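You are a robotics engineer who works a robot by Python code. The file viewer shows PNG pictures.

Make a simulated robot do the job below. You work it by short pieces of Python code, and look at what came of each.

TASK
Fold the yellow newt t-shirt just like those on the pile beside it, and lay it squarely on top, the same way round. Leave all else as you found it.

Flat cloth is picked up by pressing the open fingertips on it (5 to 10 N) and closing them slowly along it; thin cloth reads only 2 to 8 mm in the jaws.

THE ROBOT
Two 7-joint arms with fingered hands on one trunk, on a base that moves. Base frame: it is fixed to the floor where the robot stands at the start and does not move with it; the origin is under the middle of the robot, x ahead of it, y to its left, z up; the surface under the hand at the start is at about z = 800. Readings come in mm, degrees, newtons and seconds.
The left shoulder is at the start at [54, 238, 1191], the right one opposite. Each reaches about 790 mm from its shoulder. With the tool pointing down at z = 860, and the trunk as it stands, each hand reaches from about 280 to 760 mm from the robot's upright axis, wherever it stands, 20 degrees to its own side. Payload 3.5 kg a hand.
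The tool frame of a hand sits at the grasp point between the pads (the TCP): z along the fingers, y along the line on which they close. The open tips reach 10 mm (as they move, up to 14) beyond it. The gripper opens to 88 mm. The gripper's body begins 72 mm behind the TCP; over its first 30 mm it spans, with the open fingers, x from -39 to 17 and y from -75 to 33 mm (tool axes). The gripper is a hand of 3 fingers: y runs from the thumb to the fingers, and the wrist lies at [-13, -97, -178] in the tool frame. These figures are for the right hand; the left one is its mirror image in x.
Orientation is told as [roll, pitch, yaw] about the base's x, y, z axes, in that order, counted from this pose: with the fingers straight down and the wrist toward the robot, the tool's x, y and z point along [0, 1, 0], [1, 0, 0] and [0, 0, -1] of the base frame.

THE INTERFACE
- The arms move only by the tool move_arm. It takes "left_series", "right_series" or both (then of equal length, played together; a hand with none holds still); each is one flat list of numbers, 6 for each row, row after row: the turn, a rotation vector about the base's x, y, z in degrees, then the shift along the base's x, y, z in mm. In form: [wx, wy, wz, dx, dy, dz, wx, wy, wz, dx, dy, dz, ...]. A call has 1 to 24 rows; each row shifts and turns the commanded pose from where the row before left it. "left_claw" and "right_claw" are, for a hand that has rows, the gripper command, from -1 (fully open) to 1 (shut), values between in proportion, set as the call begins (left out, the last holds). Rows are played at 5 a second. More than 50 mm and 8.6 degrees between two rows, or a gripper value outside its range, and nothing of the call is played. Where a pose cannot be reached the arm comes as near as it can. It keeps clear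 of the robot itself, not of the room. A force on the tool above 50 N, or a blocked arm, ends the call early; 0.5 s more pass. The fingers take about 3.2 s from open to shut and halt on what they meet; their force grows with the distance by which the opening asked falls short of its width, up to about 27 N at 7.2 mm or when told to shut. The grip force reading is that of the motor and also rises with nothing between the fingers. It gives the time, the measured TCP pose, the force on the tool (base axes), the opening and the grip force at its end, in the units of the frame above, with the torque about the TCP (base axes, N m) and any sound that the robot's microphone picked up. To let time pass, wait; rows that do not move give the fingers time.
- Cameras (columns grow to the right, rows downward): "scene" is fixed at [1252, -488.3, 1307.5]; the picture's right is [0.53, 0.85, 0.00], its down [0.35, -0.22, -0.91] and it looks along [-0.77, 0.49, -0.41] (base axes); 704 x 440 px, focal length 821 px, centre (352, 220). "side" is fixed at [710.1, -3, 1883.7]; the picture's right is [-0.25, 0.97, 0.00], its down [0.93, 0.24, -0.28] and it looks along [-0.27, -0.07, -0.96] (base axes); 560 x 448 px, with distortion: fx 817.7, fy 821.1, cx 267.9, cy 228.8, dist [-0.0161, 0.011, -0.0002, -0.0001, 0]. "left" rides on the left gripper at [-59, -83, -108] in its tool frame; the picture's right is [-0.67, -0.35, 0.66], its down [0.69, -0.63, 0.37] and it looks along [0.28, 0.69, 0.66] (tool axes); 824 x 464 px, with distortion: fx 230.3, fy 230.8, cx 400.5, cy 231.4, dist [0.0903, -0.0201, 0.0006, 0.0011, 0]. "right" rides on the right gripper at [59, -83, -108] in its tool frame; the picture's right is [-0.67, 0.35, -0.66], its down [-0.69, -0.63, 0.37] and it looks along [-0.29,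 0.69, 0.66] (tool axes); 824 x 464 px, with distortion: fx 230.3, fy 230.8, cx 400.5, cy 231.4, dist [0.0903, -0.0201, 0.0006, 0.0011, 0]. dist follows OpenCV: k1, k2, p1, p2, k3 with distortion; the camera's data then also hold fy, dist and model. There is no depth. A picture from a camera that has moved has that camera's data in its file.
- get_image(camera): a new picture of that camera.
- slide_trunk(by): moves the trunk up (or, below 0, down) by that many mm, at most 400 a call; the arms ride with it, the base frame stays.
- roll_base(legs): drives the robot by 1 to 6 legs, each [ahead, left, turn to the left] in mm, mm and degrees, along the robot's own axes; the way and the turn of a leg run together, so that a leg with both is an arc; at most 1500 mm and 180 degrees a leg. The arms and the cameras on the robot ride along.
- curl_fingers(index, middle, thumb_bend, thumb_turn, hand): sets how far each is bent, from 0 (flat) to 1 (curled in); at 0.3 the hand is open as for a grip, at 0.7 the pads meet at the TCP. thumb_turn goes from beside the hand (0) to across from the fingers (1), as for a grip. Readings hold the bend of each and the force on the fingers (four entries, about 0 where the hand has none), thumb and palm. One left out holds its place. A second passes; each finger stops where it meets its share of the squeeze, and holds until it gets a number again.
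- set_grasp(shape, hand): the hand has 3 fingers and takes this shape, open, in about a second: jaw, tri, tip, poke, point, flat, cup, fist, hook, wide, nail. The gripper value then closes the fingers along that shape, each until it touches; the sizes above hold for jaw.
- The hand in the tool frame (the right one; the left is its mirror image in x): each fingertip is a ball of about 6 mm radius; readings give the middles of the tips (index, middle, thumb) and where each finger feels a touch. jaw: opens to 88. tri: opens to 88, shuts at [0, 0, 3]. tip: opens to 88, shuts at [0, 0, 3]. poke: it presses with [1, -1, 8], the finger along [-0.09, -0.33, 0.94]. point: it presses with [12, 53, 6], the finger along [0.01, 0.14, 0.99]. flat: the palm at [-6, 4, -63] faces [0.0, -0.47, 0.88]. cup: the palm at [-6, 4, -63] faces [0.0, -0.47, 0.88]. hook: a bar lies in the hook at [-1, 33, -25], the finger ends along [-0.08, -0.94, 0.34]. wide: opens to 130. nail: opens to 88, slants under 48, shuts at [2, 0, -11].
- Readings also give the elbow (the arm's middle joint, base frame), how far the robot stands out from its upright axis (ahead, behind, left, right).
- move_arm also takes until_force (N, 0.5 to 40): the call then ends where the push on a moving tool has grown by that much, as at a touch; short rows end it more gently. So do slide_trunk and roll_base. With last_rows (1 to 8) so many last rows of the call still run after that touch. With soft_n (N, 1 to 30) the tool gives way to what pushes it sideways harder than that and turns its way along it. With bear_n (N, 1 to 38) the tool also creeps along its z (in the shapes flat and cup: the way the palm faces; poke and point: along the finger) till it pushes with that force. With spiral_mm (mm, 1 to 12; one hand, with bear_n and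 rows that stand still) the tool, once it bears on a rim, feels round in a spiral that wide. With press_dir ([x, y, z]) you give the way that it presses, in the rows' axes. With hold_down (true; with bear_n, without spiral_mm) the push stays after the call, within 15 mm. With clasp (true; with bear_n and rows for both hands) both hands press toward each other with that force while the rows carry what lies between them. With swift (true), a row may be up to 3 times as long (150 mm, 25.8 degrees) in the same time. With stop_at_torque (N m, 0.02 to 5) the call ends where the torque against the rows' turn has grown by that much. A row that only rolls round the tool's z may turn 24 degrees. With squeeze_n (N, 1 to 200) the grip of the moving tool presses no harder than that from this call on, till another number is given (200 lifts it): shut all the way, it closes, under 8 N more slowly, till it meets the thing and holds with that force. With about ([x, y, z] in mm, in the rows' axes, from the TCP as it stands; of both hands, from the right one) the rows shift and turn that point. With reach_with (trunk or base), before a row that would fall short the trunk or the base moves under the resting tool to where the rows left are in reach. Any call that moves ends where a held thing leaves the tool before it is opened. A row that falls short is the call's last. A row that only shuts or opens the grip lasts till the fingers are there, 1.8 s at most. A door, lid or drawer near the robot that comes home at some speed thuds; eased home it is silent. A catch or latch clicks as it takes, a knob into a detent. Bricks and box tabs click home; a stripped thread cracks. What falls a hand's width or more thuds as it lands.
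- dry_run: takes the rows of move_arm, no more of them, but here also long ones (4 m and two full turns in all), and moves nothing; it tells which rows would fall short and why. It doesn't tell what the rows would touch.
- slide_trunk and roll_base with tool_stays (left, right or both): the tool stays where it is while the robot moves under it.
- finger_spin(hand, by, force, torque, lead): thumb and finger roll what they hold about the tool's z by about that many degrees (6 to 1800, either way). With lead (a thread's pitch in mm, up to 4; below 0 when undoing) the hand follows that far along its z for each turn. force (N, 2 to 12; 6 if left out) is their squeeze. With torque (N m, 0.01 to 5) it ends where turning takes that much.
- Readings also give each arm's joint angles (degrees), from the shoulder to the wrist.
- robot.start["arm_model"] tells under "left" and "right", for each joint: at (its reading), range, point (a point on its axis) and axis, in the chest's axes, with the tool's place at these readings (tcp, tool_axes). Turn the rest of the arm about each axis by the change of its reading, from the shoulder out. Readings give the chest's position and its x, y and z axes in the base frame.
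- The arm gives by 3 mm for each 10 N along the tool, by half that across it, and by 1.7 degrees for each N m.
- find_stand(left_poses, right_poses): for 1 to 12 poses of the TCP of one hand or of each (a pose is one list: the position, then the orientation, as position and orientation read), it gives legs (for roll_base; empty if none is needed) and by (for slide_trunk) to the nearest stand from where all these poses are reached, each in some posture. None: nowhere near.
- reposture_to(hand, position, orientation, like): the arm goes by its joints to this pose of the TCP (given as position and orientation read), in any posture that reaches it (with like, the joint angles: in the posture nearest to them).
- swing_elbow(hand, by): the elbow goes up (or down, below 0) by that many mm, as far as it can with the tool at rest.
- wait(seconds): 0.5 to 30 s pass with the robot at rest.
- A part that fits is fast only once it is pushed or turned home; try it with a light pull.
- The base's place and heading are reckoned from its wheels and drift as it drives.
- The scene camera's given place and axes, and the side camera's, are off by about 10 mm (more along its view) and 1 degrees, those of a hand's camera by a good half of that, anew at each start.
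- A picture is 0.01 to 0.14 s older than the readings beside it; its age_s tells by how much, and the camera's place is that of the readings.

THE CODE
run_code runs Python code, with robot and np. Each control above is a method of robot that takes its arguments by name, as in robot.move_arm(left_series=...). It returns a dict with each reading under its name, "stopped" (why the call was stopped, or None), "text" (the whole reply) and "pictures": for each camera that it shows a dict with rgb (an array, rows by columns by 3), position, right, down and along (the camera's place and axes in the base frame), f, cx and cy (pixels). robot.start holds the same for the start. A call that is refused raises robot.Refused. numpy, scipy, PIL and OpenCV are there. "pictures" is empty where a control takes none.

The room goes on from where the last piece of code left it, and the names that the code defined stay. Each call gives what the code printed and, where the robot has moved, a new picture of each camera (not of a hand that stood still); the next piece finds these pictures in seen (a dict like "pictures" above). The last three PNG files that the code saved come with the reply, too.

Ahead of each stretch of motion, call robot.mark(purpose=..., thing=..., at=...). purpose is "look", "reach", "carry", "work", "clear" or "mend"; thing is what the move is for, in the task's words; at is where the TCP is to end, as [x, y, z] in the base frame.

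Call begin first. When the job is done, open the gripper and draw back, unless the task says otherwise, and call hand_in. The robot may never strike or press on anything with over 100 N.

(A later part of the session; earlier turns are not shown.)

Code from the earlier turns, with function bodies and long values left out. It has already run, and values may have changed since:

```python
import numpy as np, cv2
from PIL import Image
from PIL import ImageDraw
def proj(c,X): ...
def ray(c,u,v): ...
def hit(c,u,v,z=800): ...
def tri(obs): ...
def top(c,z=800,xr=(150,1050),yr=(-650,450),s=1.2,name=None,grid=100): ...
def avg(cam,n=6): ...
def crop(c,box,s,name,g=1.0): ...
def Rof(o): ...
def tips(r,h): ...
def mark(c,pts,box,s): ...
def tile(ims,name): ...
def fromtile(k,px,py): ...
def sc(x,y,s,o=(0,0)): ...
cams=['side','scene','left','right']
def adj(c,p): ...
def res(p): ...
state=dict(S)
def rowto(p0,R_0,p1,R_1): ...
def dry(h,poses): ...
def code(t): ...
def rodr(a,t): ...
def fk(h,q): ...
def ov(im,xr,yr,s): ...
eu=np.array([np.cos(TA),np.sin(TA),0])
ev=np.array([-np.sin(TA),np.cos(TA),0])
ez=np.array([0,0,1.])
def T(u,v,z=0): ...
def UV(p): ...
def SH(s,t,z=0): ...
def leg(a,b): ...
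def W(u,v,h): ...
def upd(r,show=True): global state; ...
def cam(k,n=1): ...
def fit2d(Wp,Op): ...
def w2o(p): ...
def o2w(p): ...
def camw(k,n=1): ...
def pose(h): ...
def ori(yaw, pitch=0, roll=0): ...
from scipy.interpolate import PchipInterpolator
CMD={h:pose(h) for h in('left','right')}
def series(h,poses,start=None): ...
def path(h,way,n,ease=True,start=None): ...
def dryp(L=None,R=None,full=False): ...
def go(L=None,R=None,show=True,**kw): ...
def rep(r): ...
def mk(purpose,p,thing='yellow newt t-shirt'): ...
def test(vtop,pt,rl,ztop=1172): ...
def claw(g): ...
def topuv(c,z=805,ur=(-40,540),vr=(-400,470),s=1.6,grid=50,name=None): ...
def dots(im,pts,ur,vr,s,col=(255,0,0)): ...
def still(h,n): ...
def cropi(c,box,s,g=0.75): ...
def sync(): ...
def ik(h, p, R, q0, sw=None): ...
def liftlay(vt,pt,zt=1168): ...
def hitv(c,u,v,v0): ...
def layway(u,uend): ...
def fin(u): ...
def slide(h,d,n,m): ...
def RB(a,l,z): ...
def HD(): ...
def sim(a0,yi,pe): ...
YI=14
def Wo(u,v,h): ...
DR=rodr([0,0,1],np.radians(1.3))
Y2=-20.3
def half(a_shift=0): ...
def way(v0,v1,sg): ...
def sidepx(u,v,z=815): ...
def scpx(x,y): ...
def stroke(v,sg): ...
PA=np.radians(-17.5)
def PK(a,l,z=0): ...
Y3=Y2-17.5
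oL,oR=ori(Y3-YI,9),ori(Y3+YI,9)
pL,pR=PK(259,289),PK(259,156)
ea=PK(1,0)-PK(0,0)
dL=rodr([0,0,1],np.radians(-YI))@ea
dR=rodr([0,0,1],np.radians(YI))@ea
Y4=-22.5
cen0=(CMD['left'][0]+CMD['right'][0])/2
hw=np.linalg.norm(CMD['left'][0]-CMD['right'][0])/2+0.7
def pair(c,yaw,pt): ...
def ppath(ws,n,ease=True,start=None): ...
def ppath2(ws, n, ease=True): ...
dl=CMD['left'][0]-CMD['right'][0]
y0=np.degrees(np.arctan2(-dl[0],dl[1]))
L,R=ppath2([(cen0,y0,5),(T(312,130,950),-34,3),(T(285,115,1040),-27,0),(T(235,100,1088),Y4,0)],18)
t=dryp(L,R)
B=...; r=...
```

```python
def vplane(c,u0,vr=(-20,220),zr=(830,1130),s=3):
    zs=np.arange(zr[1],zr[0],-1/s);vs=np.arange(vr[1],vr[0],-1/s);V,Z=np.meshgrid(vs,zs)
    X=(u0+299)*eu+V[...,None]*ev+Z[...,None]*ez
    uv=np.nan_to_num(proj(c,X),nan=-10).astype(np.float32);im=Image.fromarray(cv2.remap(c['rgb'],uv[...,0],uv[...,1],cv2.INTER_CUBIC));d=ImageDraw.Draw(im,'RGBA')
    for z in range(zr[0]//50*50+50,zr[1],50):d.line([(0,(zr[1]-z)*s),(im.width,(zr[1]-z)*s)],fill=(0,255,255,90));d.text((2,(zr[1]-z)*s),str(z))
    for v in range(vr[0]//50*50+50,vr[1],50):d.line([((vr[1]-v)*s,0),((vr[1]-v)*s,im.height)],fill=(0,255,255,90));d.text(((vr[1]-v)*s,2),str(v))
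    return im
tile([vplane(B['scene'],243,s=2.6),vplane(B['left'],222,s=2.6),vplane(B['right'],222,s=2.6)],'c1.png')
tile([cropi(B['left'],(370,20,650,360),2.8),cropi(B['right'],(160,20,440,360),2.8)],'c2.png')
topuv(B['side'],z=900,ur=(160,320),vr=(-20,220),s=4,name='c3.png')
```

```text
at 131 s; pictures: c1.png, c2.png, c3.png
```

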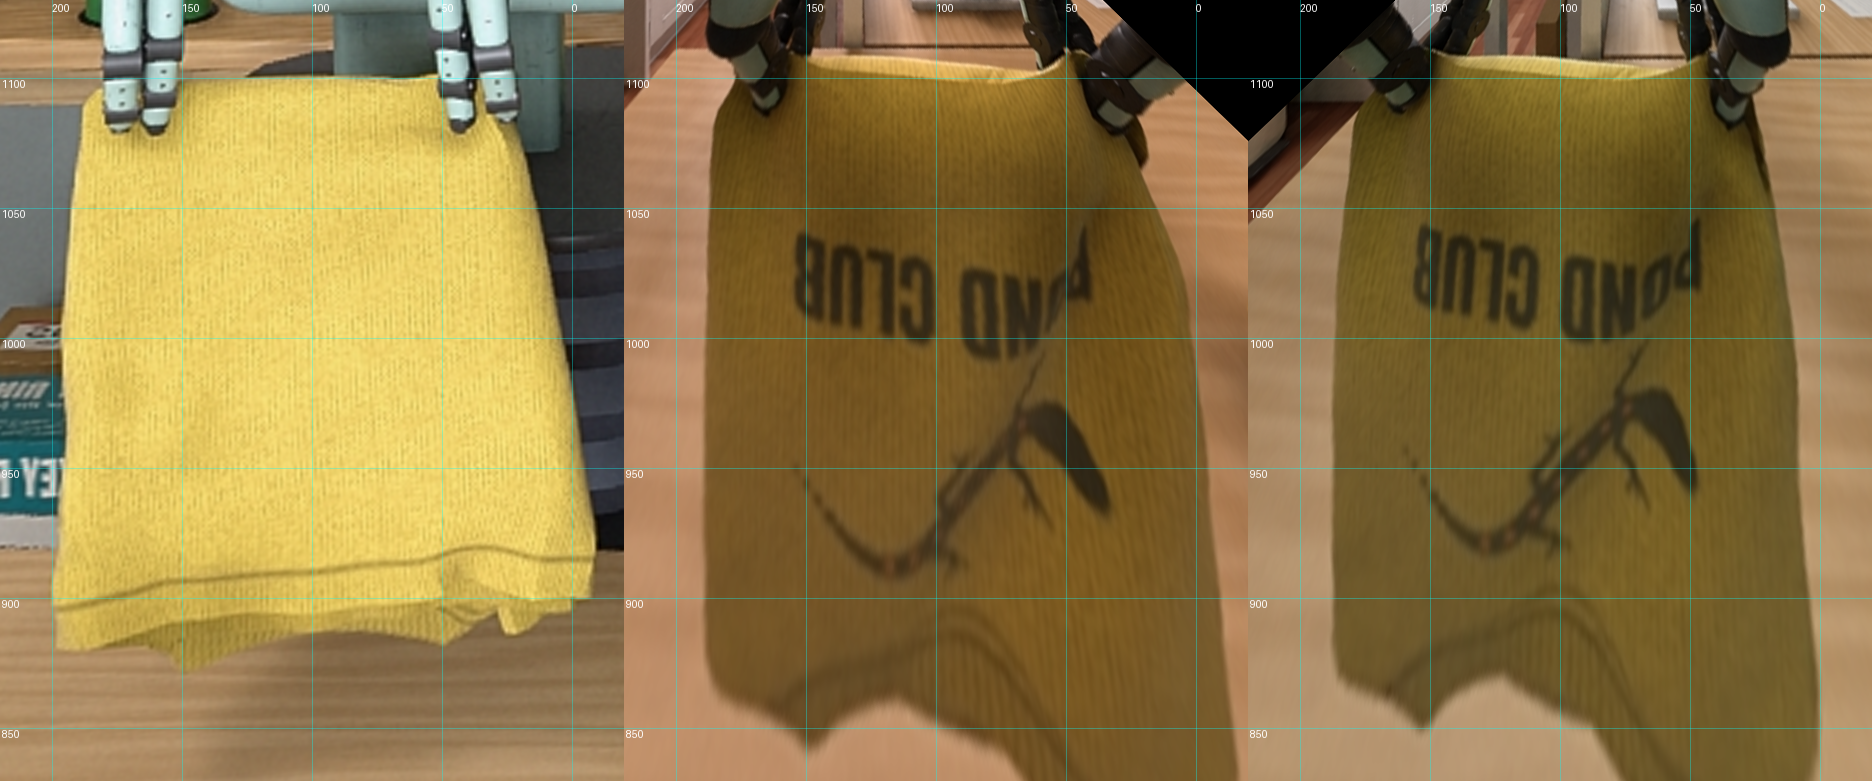

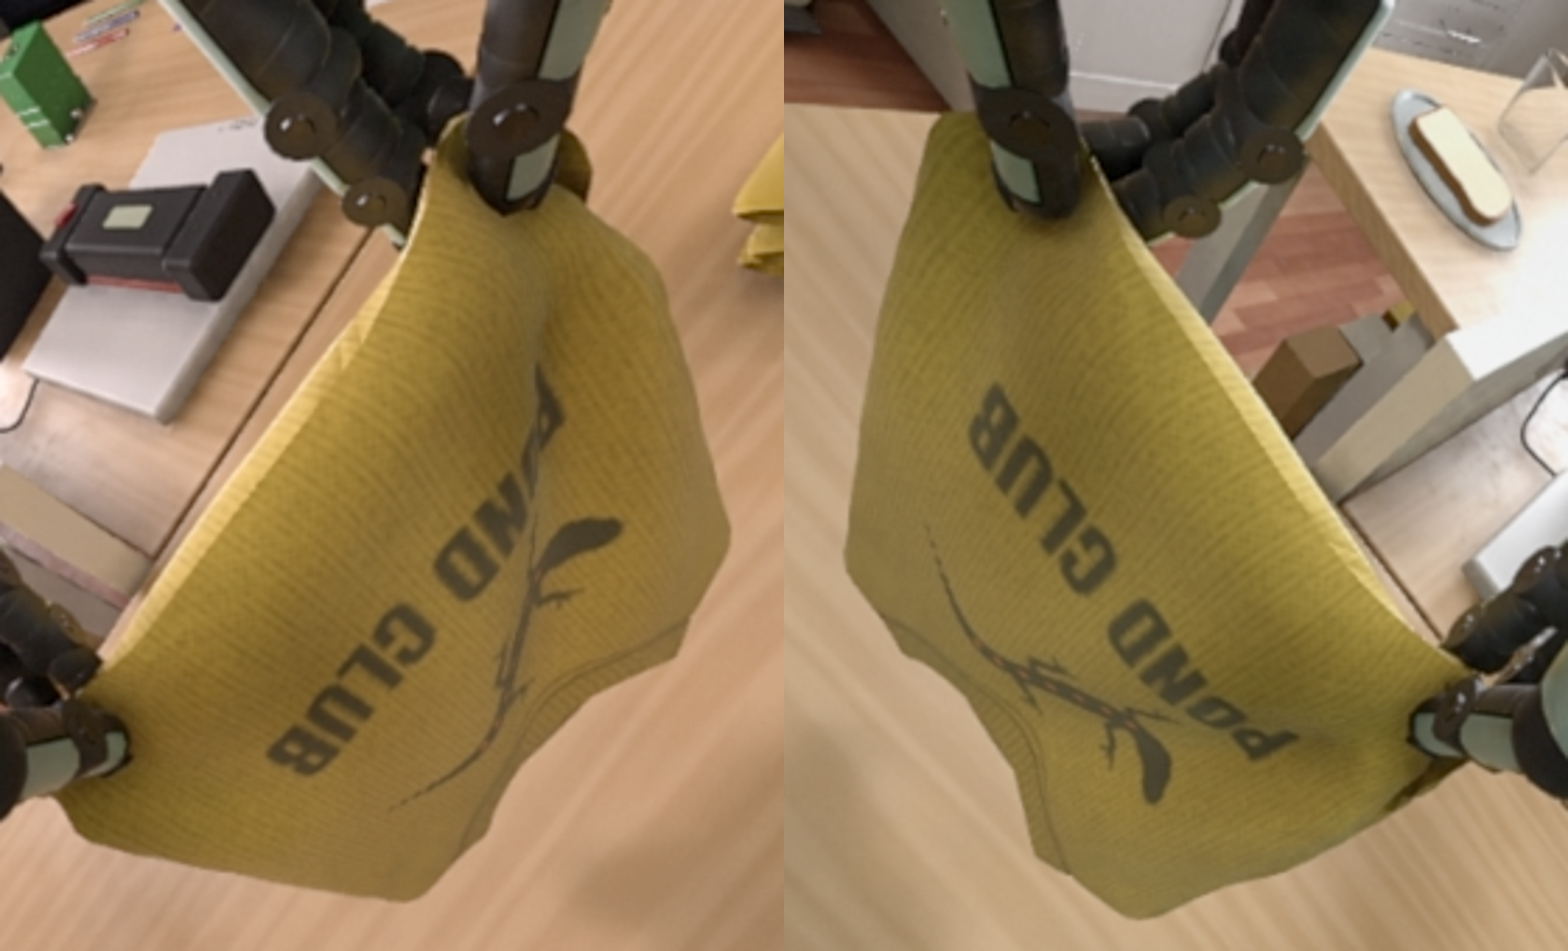

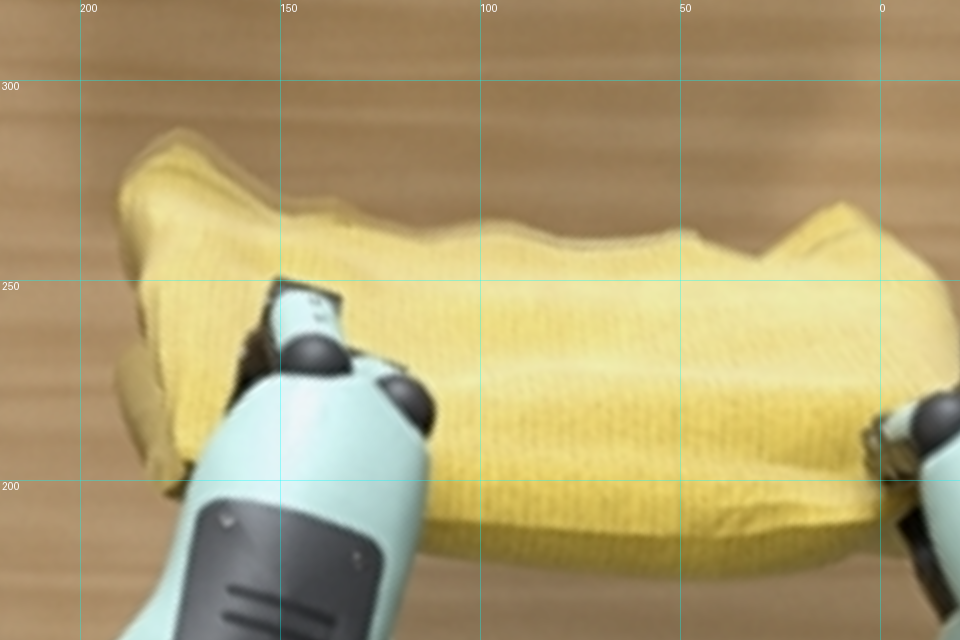

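```python
sync()
hd=HD();cen=(CMD['left'][0]+CMD['right'][0])/2
hw=64.8
ws=[(cen,Y4,0),(RB(418,0,1075),hd,0)]
L,R=ppath2(ws,7)
L2,R2=ppath2([ws[-1],(RB(422,0,1035),hd,0),(RB(480,0,1018),hd,0),(RB(560,0,978),hd,0),(RB(630,0,918),hd,0),(RB(668,0,884),hd,0)],16)
t=dryp(L+L2,R+R2);print(t)
if 'every row' in t:
    mk('carry',T(28,-285,1075))
    r=go(L,R)
    def PP(a,l,z=0): 
        y=np.radians(Y4);return np.array([a*np.cos(y)-l*np.sin(y),a*np.sin(y)+l*np.cos(y),z])
    p=w2o(PP(335-418,-205));goal=[p[0],p[1],Y4+np.degrees(np.arctan2(DR[1,0],DR[0,0]))]
    lg=leg(state['robot x, y, heading'],goal);print(lg,UV(PP(335-418,-205)))
    r=upd(robot.roll_base(legs=[lg]),False);sync();rep(r);print(r['left_fingertips'],r['right_fingertips'],r['robot x, y, heading'],goal)
```

```text
every row is in reach
t 132.9 stopped None
  left uvz [ 161.3  152.5 1074.6] ori [0.1, -0.3, -34.2] F [-0.3, -0.3, 0.5] gap 2.7 grip 26.9 ff [0.1, 0.0, 0.1, 0.0, 0.0, 0.1] elb [  77.  460. 1156.]
  right uvz [ 158.3   22.9 1074.8] ori [-0.1, 0.3, -6.3] F [-2.1, 0.0, -0.9] gap 0.0 grip 27.1 ff [0.1, 0.0, 0.0, 0.0, 0.1, 0.0] elb [  61. -264. 1120.]
["left joints allow a turn about the tool's z of: [130.0, -80.0]", "right joints allow a turn about the tool's z of: [90.0, -120.0]"]
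[-122.41733743231504, -302.0837924250523, -1.0] [-389.80832293 -201.66270971    0.        ]
t 135.3 stopped None
  left uvz [  34.3 -158.6 1073.9] ori [0.0, -0.2, -35.0] F [-1.1, 0.7, -1.7] gap 2.7 grip 26.9 ff [0.0, 0.0, 0.0, 0.0, 0.1, 0.0] elb [ -47.  147. 1156.]
  right uvz [  29.2 -287.7 1074.5] ori [-0.2, 0.4, -7.1] F [-2.7, 0.9, 1.2] gap 0.0 grip 26.8 ff [0.0, 0.0, 0.0, 0.1, 0.1, 0.0] elb [ -73. -576. 1120.]
[[-5.2, 6.2, 2.7], [7.7, 5.6, 2.4], [-1.3, -6.8, 2.5]] [[4.9, 5.7, 3.7], [-11.6, 0.8, 1.0], [0.7, -7.5, 2.0]] [-129.1, -193.8, -20.7] [np.float64(-134.99078017244398), np.float64(-182.70799379173422), np.float64(-21.2)]
at 135 s; pictures: scene, right, left, side
```

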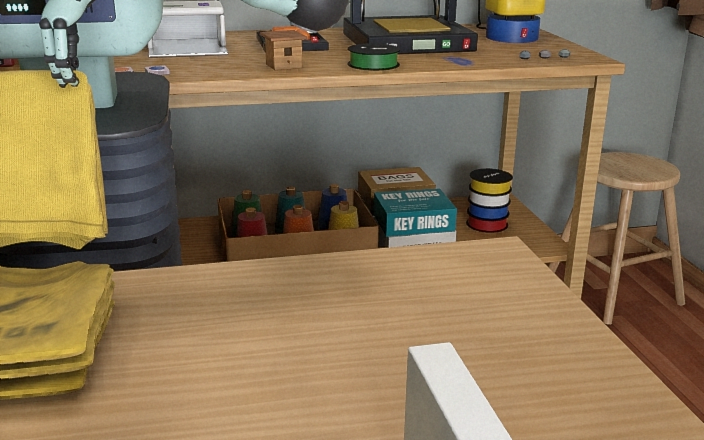

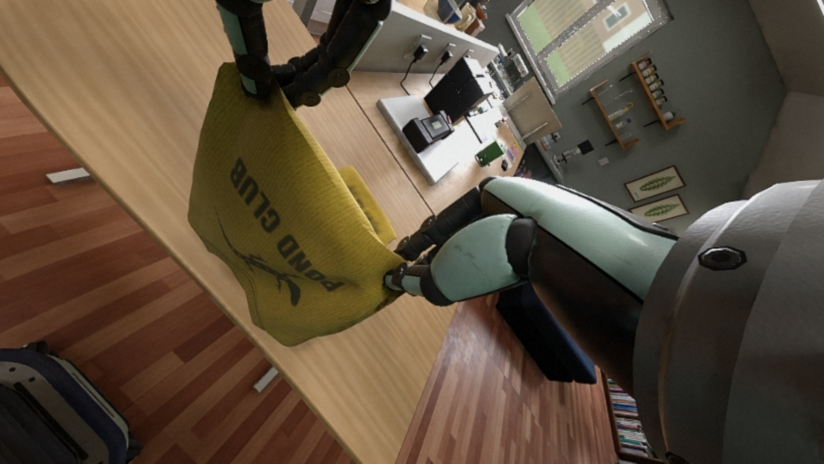

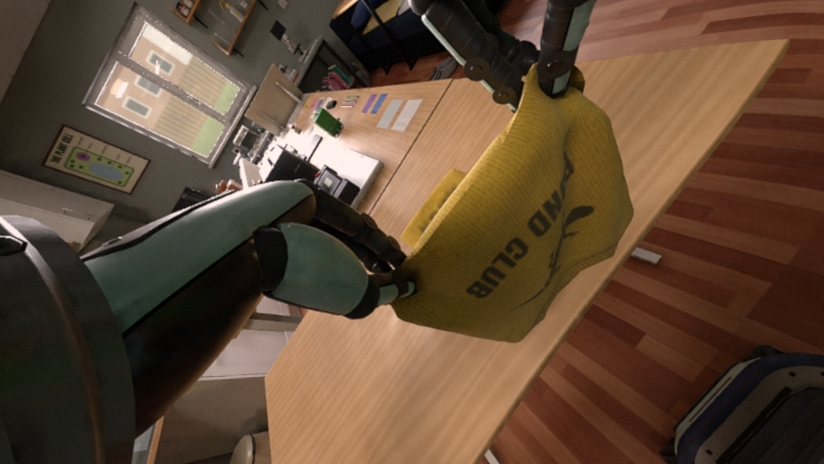

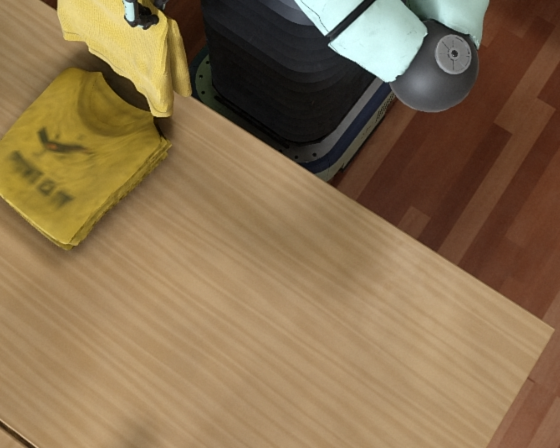

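```python
B={k:camw(k,3) for k in cams}
tl=o2w(tips(state,'left'));tr=o2w(tips(state,'right'))
tile([mark(B['scene'],tl,(25,30,105,100),8),mark(B['side'],tl,(105,0,185,70),8)],'c1.png')
ur,vr=(-60,560),(-640,200)
tile([topuv(B['left'],z=800,ur=ur,vr=vr,s=1.1),topuv(B['right'],z=800,ur=ur,vr=vr,s=1.1)],'c2.png')
def toppp(c,z=857,ar=(300,650),lr=(-340,-70),s=3,grid=50):
    c=dict(c);M=np.array([PP(1,0),PP(0,1),ez]);c['position']=M@c['position']
    for a in['right','down','along']:c[a]=M@c[a]
    return top(c,z=z,xr=ar,yr=lr,s=s,grid=grid)
tile([toppp(B['side']),toppp(B['scene'])],'c3.png')
PILE0={k:B[k] for k in('side','scene')}
```

```text
at 137 s; pictures: c1.png, c2.png, c3.png
```

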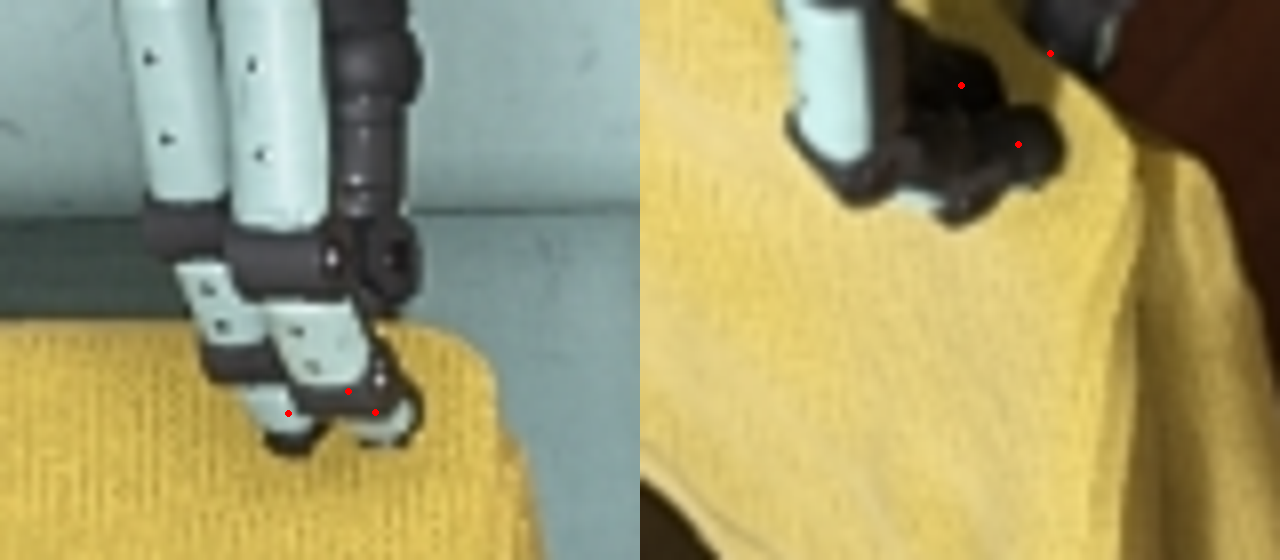

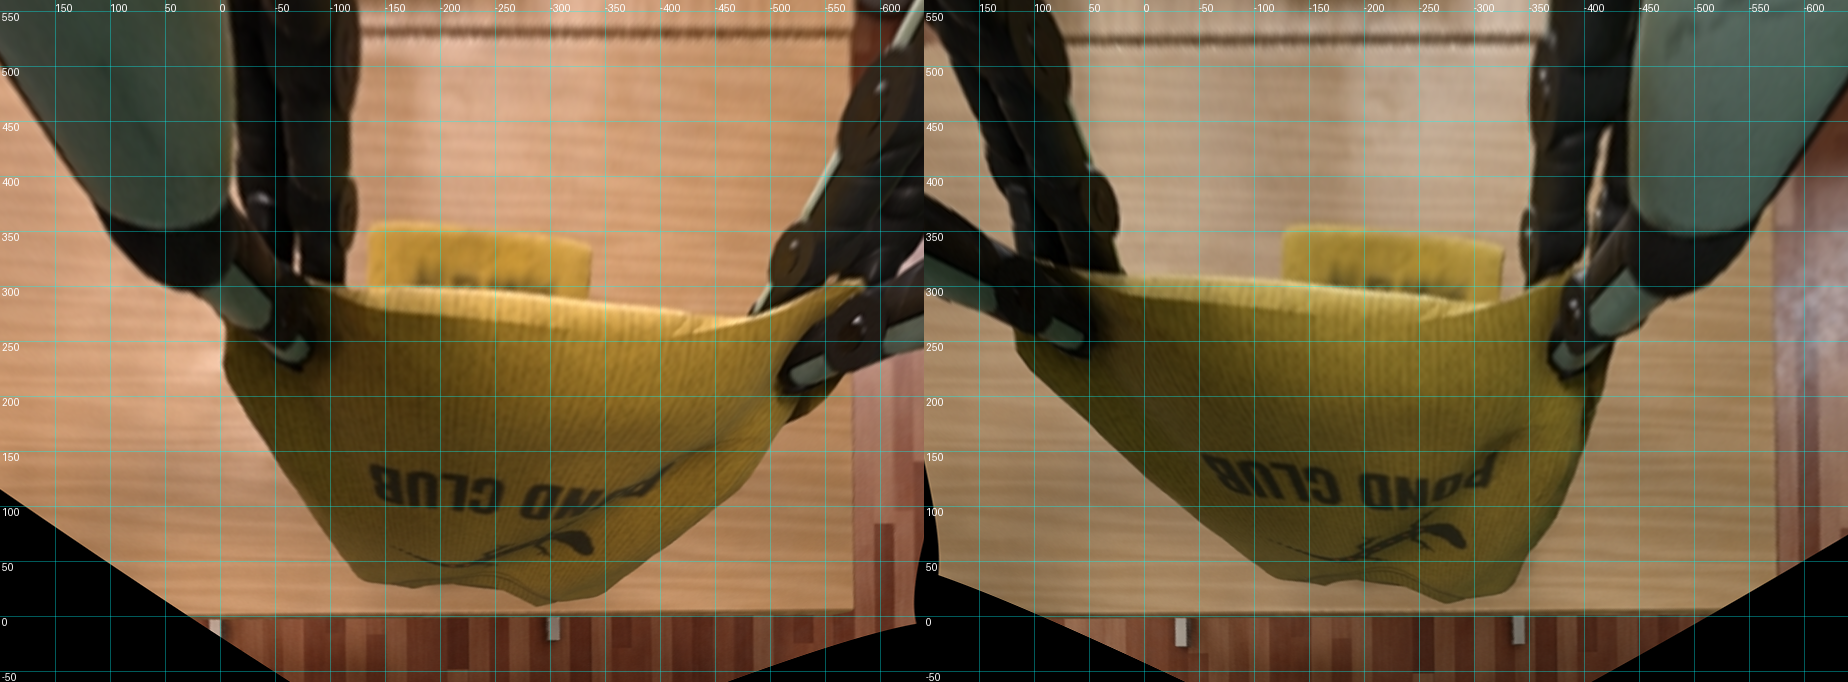

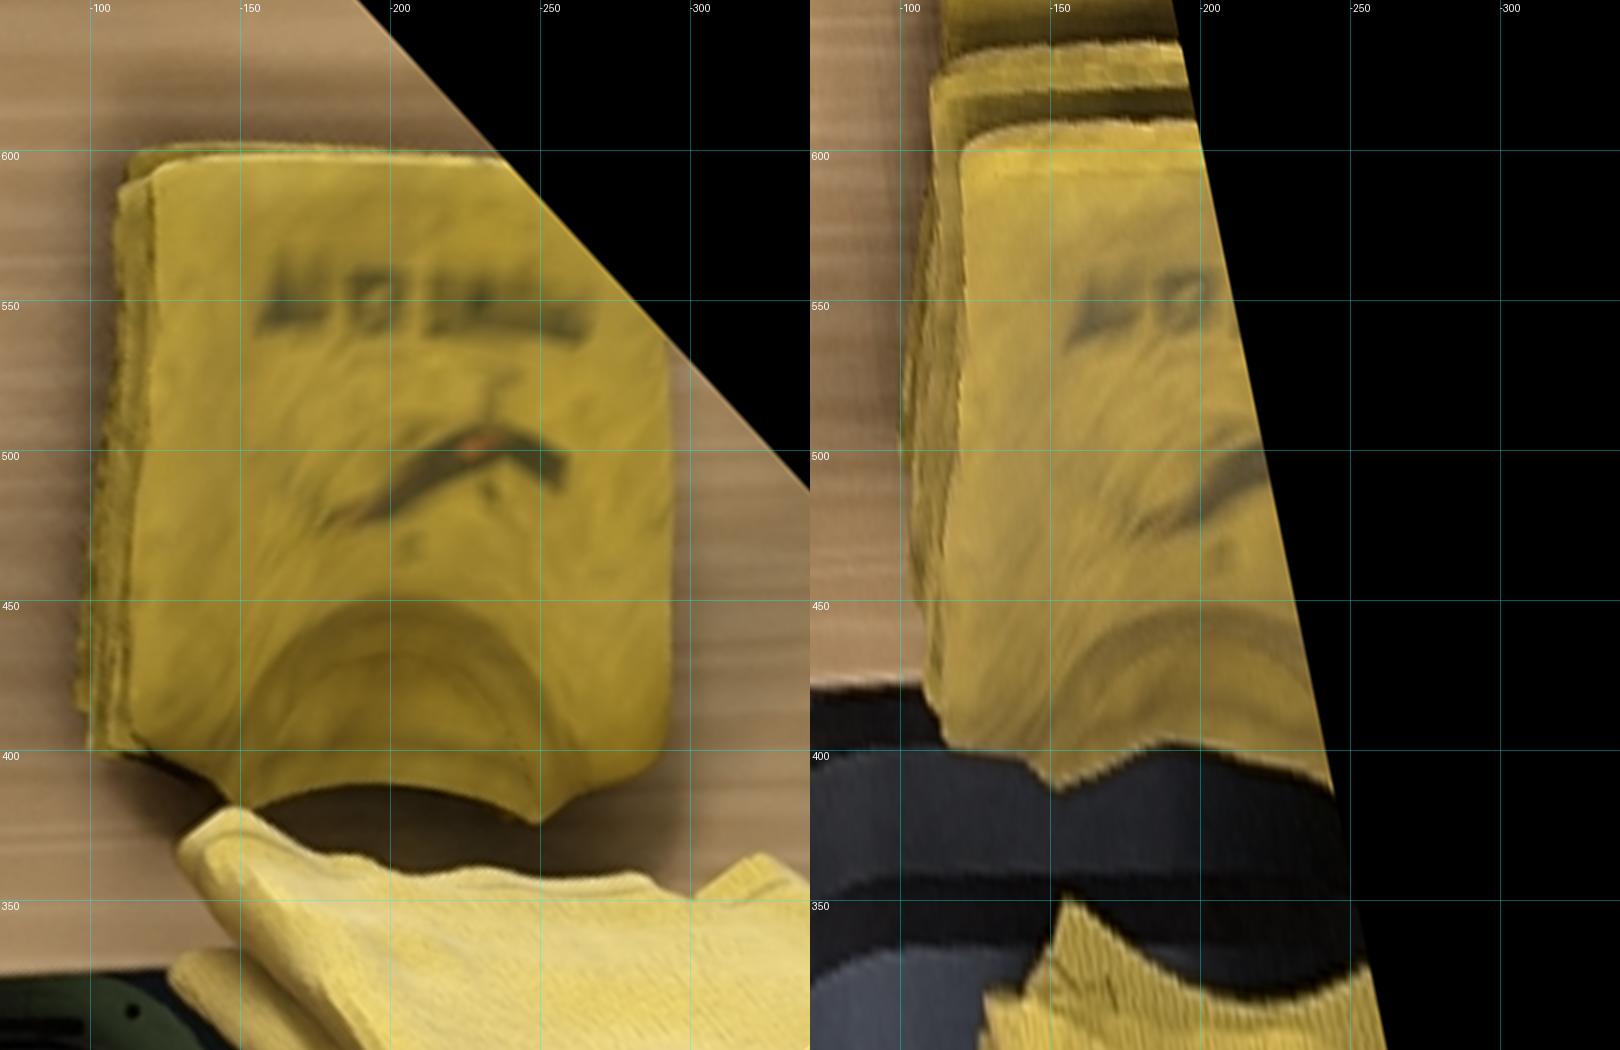

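```python
cen=(CMD['left'][0]+CMD['right'][0])/2;print(cen@PP(1,0),cen@PP(0,1))
Y5=-23.7
ws=[(cen,Y4,0),(PP(329,-200,1048),Y4,0),(PP(345,-198,1028),Y4,0),(PP(400,-199,1020),-23,0),(PP(455,-202,1004),Y5,0)]
L,R=ppath2(ws,15)
L2,R2=ppath2([ws[-1],(PP(505,-205,972),Y5,0),(PP(545,-208,930),Y5,0),(PP(570,-209,903),Y5,0)],12)
t=dryp((L+L2)[::2],(R+R2)[::2]);print(t)
if 'every row' in t:
    mk('carry',R2[-1][0])
    r=go(L,R)
    B={k:camw(k,2) for k in cams}
    tile([cropi(B['scene'],(0,100,180,420),3),cropi(B['side'],(0,0,220,270),3.5)],'c1.png')
```

```text
339.07854618475955 -210.31793074129786
every row is in reach
t 140.1 stopped None
  left uvz [ 150.6 -157.4 1004.2] ori [0.1, -0.1, -36.1] F [-0.5, 0.8, -0.1] gap 2.7 grip 26.5 ff [0.1, 0.0, 0.0, 0.0, 0.1, 0.1] elb [ -59.  127. 1086.]
  right uvz [ 143.4 -286.6 1004. ] ori [0.0, 0.1, -8.1] F [-3.4, 0.9, 1.3] gap 0.0 grip 27.6 ff [0.0, 0.0, 0.0, 0.0, 0.1, 0.0] elb [ -86. -534. 1050.]
["left joints allow a turn about the tool's z of: [140.0, -60.0]", "right joints allow a turn about the tool's z of: [50.0, -140.0]"]
at 141 s; pictures: scene, right, left, side, c1.png
```

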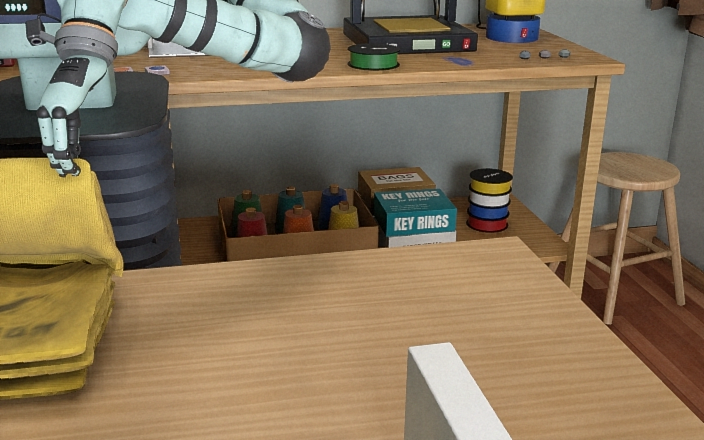

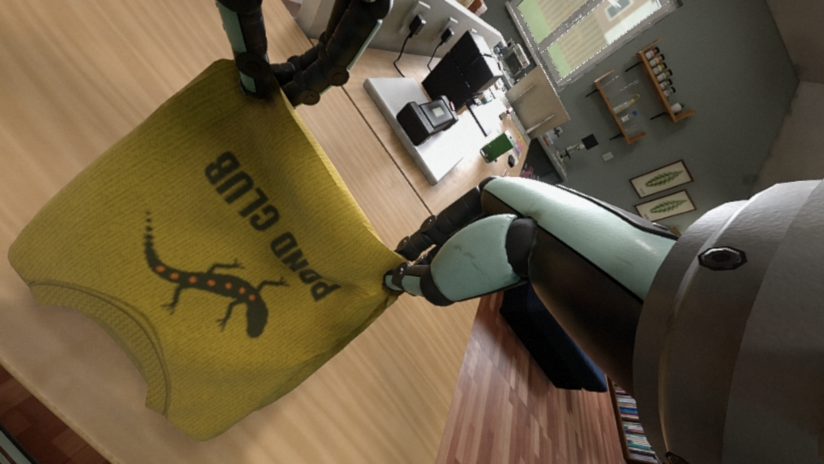

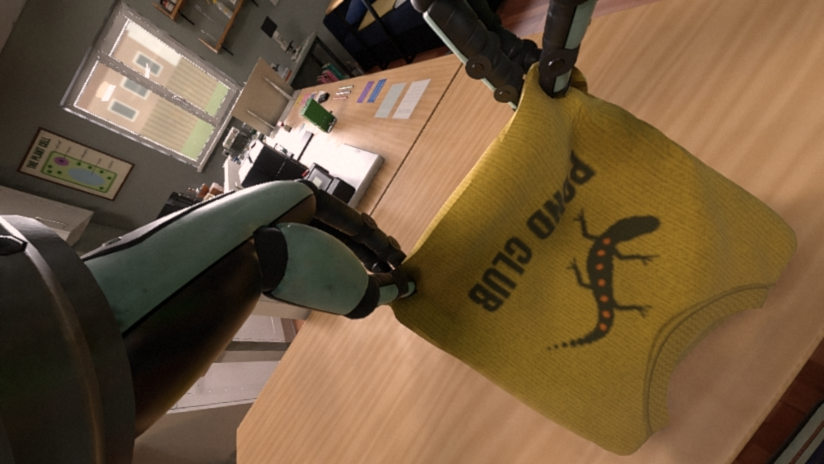

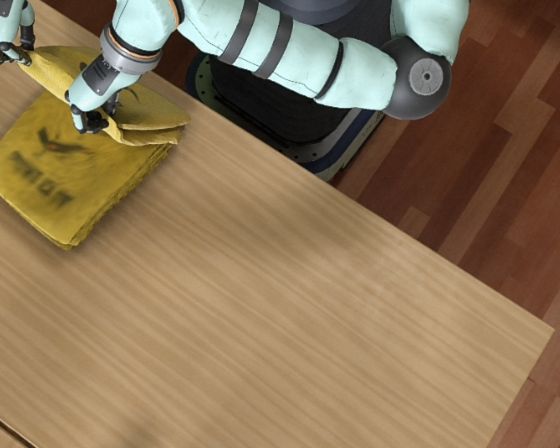

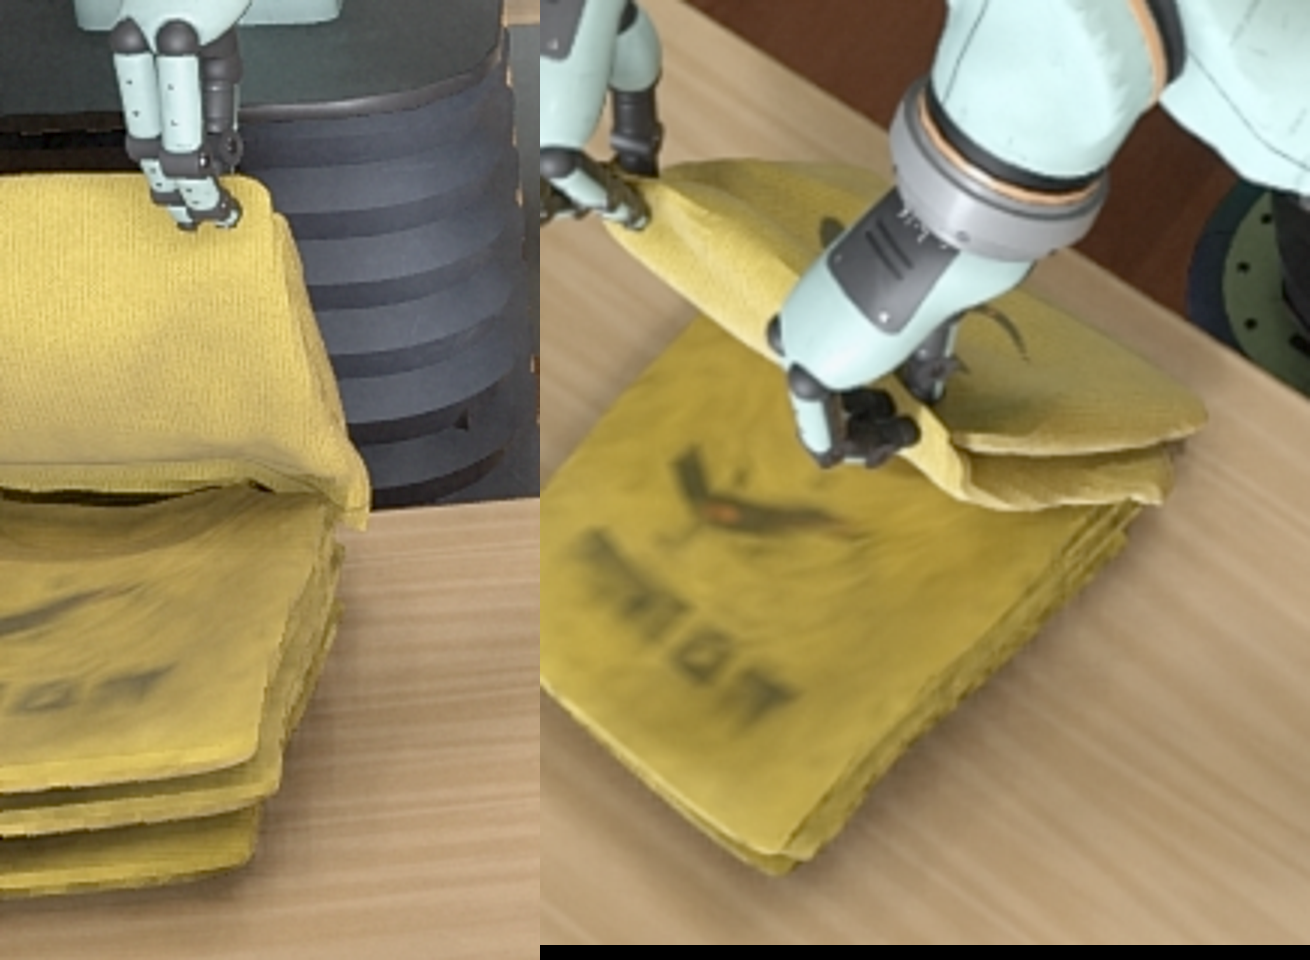

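```python
def AL(p): return np.array([p@PP(1,0),p@PP(0,1),p[2]]).round(1)
for n,a,b in[('collarL',(665,425),(36,302)),('collarR',(763,307),(146,404)),('shL',(632,456),(10,255)),('shR',(797,243),(200,440)),('d7',(603,328),(162,268))]:
    X,e=tri([(B['left'],*a),(B['right'],*b)]);print(n,AL(X),np.round(e,1))
X,e=tri([(B['side'],*sc(1160-540,500,3.5)),(B['scene'],*sc(366,525,3,(0,100)))]);print('hemL',AL(X),e)
X,e=tri([(B['side'],*sc(1208-540,412,3.5)),(B['left'],632,456),(B['right'],10,255)]);print('shL',AL(X),e)
```

```text
collarL [ 338.4 -149.8  824.3] [0.8 0.8]
collarR [ 342.1 -246.9  841.5] [1.3 1.3]
shL [ 343.  -122.   843.5] [2.3 2.3]
shR [ 348.4 -290.7  843.9] [1.3 1.3]
d7 [ 383.8 -182.   902.5] [1.6 1.6]
hemL [ 387.8 -103.   834.3] [0.35004393140230544, 0.35004393140233003]
shL [ 342.4 -116.   824.2] [0.9620631460483187, 3.3908403486467242, 2.557014961281201]
at 141 s; pictures: none, as the robot has not moved
```

```python
r=go(L2,R2);print(r['left_fingertips'],r['right_fingertips'])
B={k:camw(k,2) for k in cams}
tile([cropi(B['scene'],(0,180,180,420),3.8),cropi(B['side'],(0,20,220,290),3.4)],'c1.png')
tile([toppp(B[k],z=875,s=2.2) for k in('side','left','right')],'c2.png')
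```

```text
t 143.4 stopped None
  left uvz [ 265.1 -169.   903.2] ori [0.1, -0.1, -36.2] F [-1.4, -0.8, 0.2] gap 2.7 grip 27.2 ff [0.1, 0.1, 0.0, 0.0, 0.1, 0.1] elb [ -47.   57. 1070.]
  right uvz [ 257.8 -298.   902.6] ori [0.0, 0.1, -8.1] F [-3.8, 1.0, 0.4] gap 0.0 grip 27.1 ff [0.0, 0.0, 0.1, 0.0, 0.1, 0.0] elb [ -73. -491. 1053.]
["left joints allow a turn about the tool's z of: [50.0, -70.0]", "right joints allow a turn about the tool's z of: [70.0, -60.0]"]
[[-5.2, 6.2, 2.7], [7.7, 5.6, 2.4], [-1.3, -6.8, 2.5]] [[4.9, 5.7, 3.7], [-9.4, 0.4, 1.6], [0.7, -7.5, 2.0]]
at 143 s; pictures: scene, right, left, side, c1.png, c2.png
```

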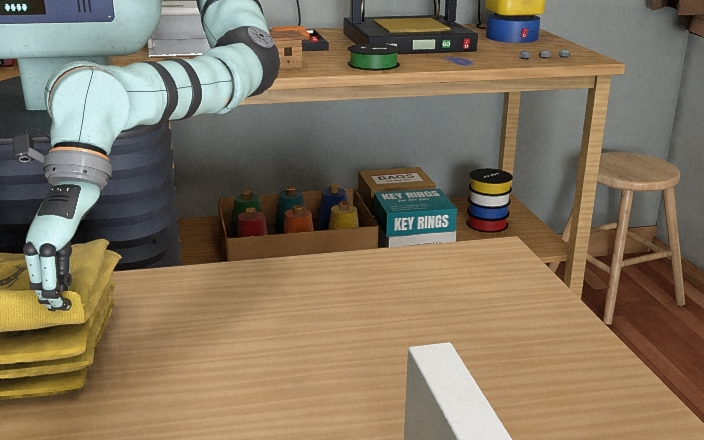

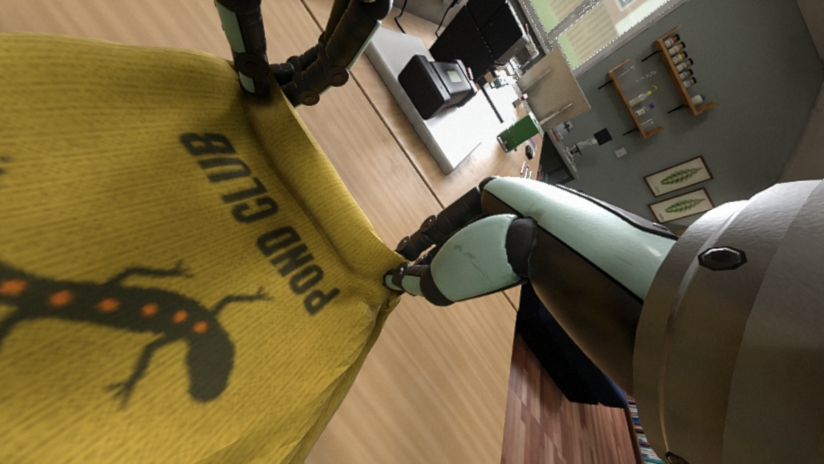

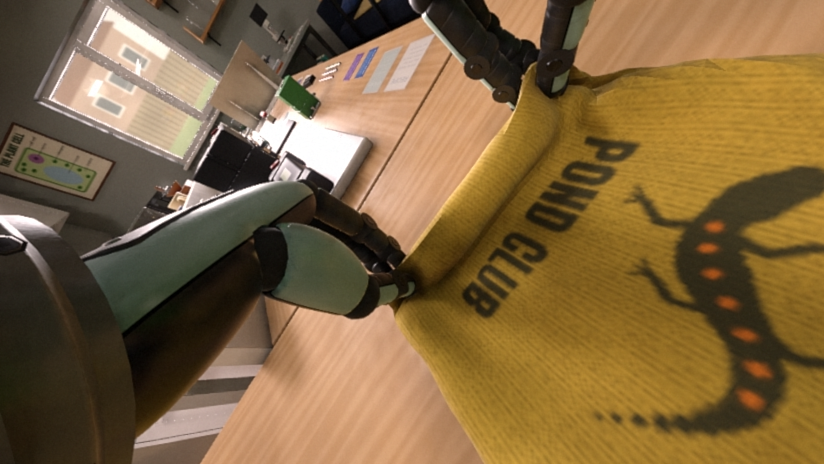

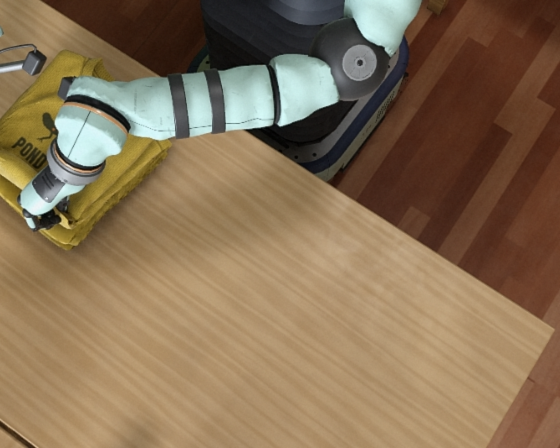

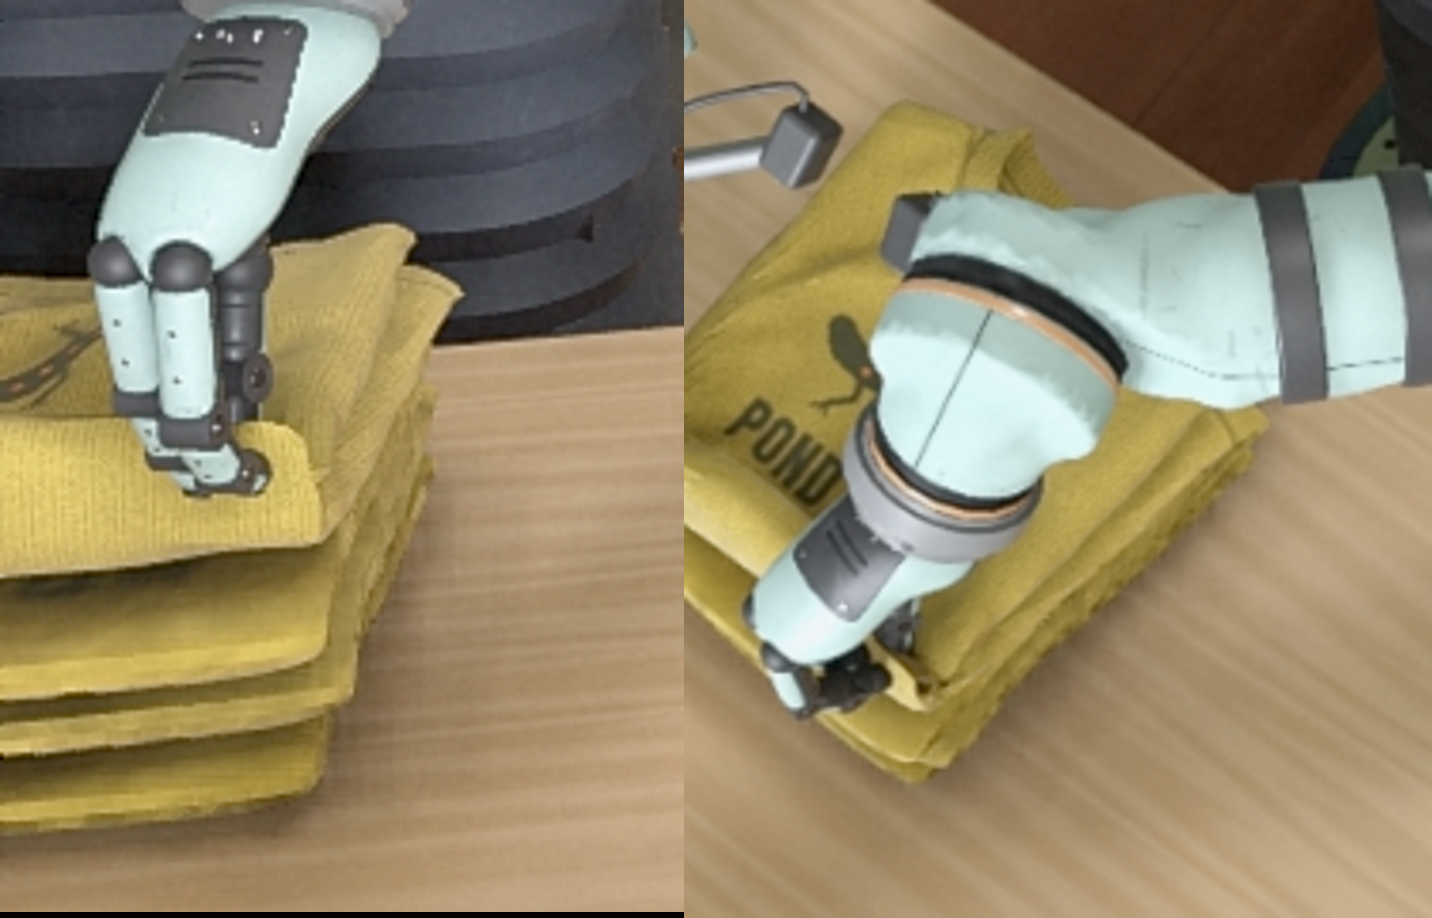

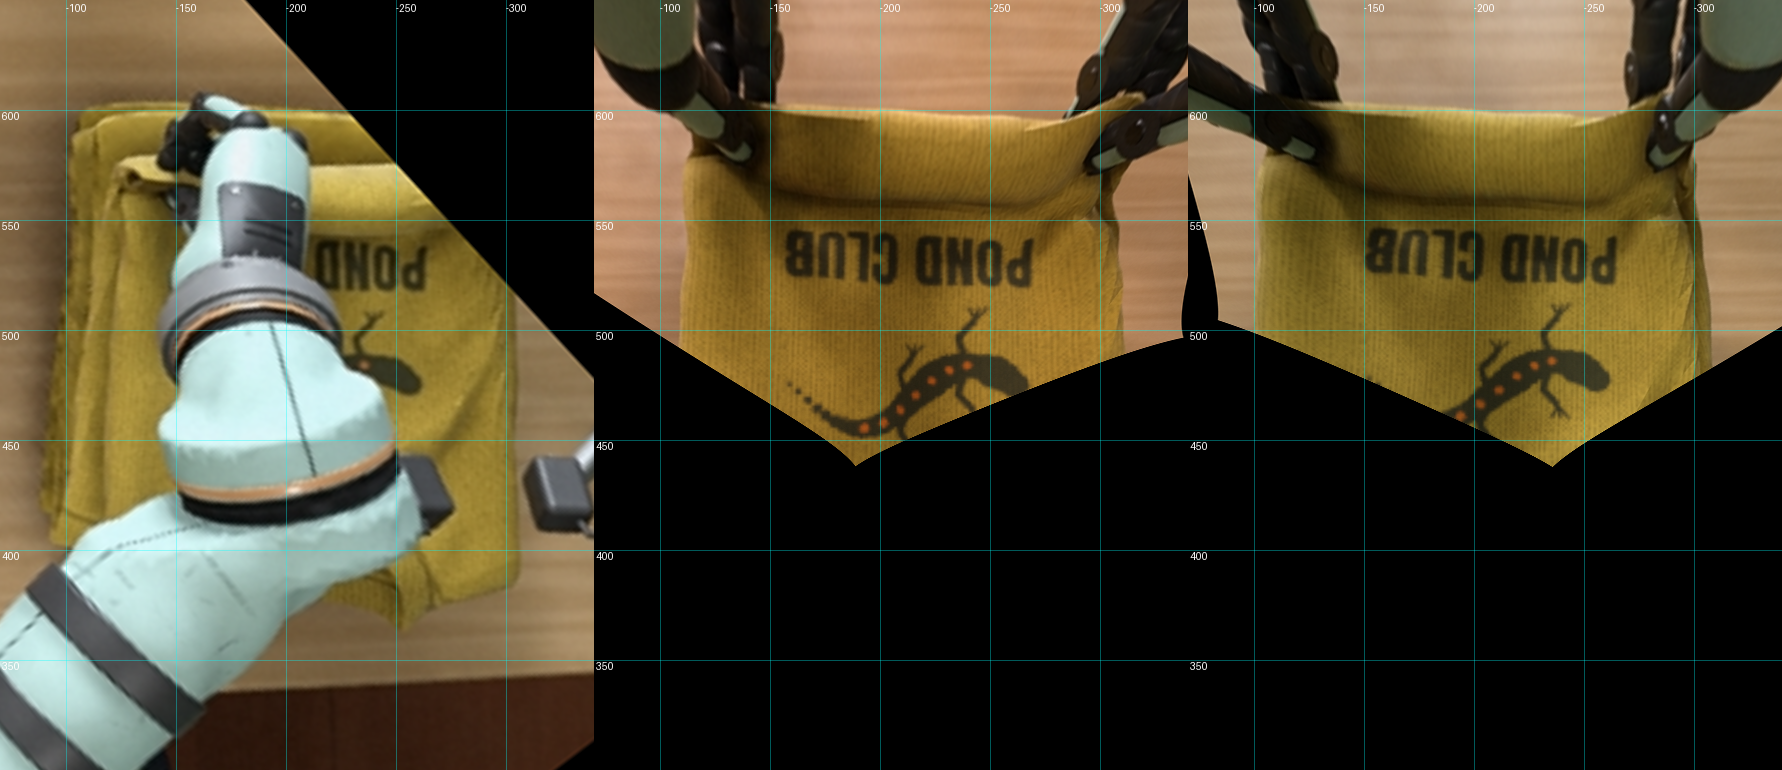

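```python
L,R=ppath2([(PP(570,-209,903),Y5,0),(PP(586,-209,892),Y5,0)],5)
hw0=hw
L2,R2=ppath2([(PP(586,-209,892),Y5,0),(PP(603,-210,894),Y5,2)],7,ease=False)
def up(h,Q,sg):
    return path(h,[(Q[-1][0]+PP(4,0,35),ori(Y5-sg*YI,3)),(Q[-1][0]+PP(-30,sg*25,85),ori(Y5-sg*YI,2)),(PP(330,-207+sg*170,1000),ori(Y5-sg*8,0))],14,start=Q[-1])
L3,R3=up('left',L2,1),up('right',R2,-1)
t=dryp(L[1:]+L2[1:]+L3,R[1:]+R2[1:]+R3);print(t)
if 'every row' in t:
    mk('carry',R[-1][0])
    go(L,R,show=False)
    mk('clear',R3[-1][0])
    r=go(L2,R2,left_claw=claw(40),right_claw=claw(40))
    B={k:camw(k,1) for k in cams}
    tile([cropi(B['scene'],(0,180,180,420),3.8),cropi(B['left'],(360,0,700,380),2.4)],'c1.png')
```

```text
every row is in reach
t 147.3 stopped None
  left uvz [ 298.5 -170.9  894.5] ori [0.2, -1.9, -36.2] F [0.1, -0.4, 1.1] gap 40.6 grip 0.0 ff [0.0, 0.0, 0.0, 0.0, 0.1, 0.0] elb [ -41.   28. 1082.]
  right uvz [ 290.9 -299.8  893.9] ori [0.0, -2.0, -8.6] F [-1.8, 0.8, 2.8] gap 40.2 grip 0.0 ff [0.0, 0.0, 0.0, 0.0, 0.1, 0.0] elb [ -64. -469. 1067.]
["left joints allow a turn about the tool's z of: [30.0, -50.0]", "right joints allow a turn about the tool's z of: [50.0, -40.0]"]
at 147 s; pictures: scene, right, left, side, c1.png
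```

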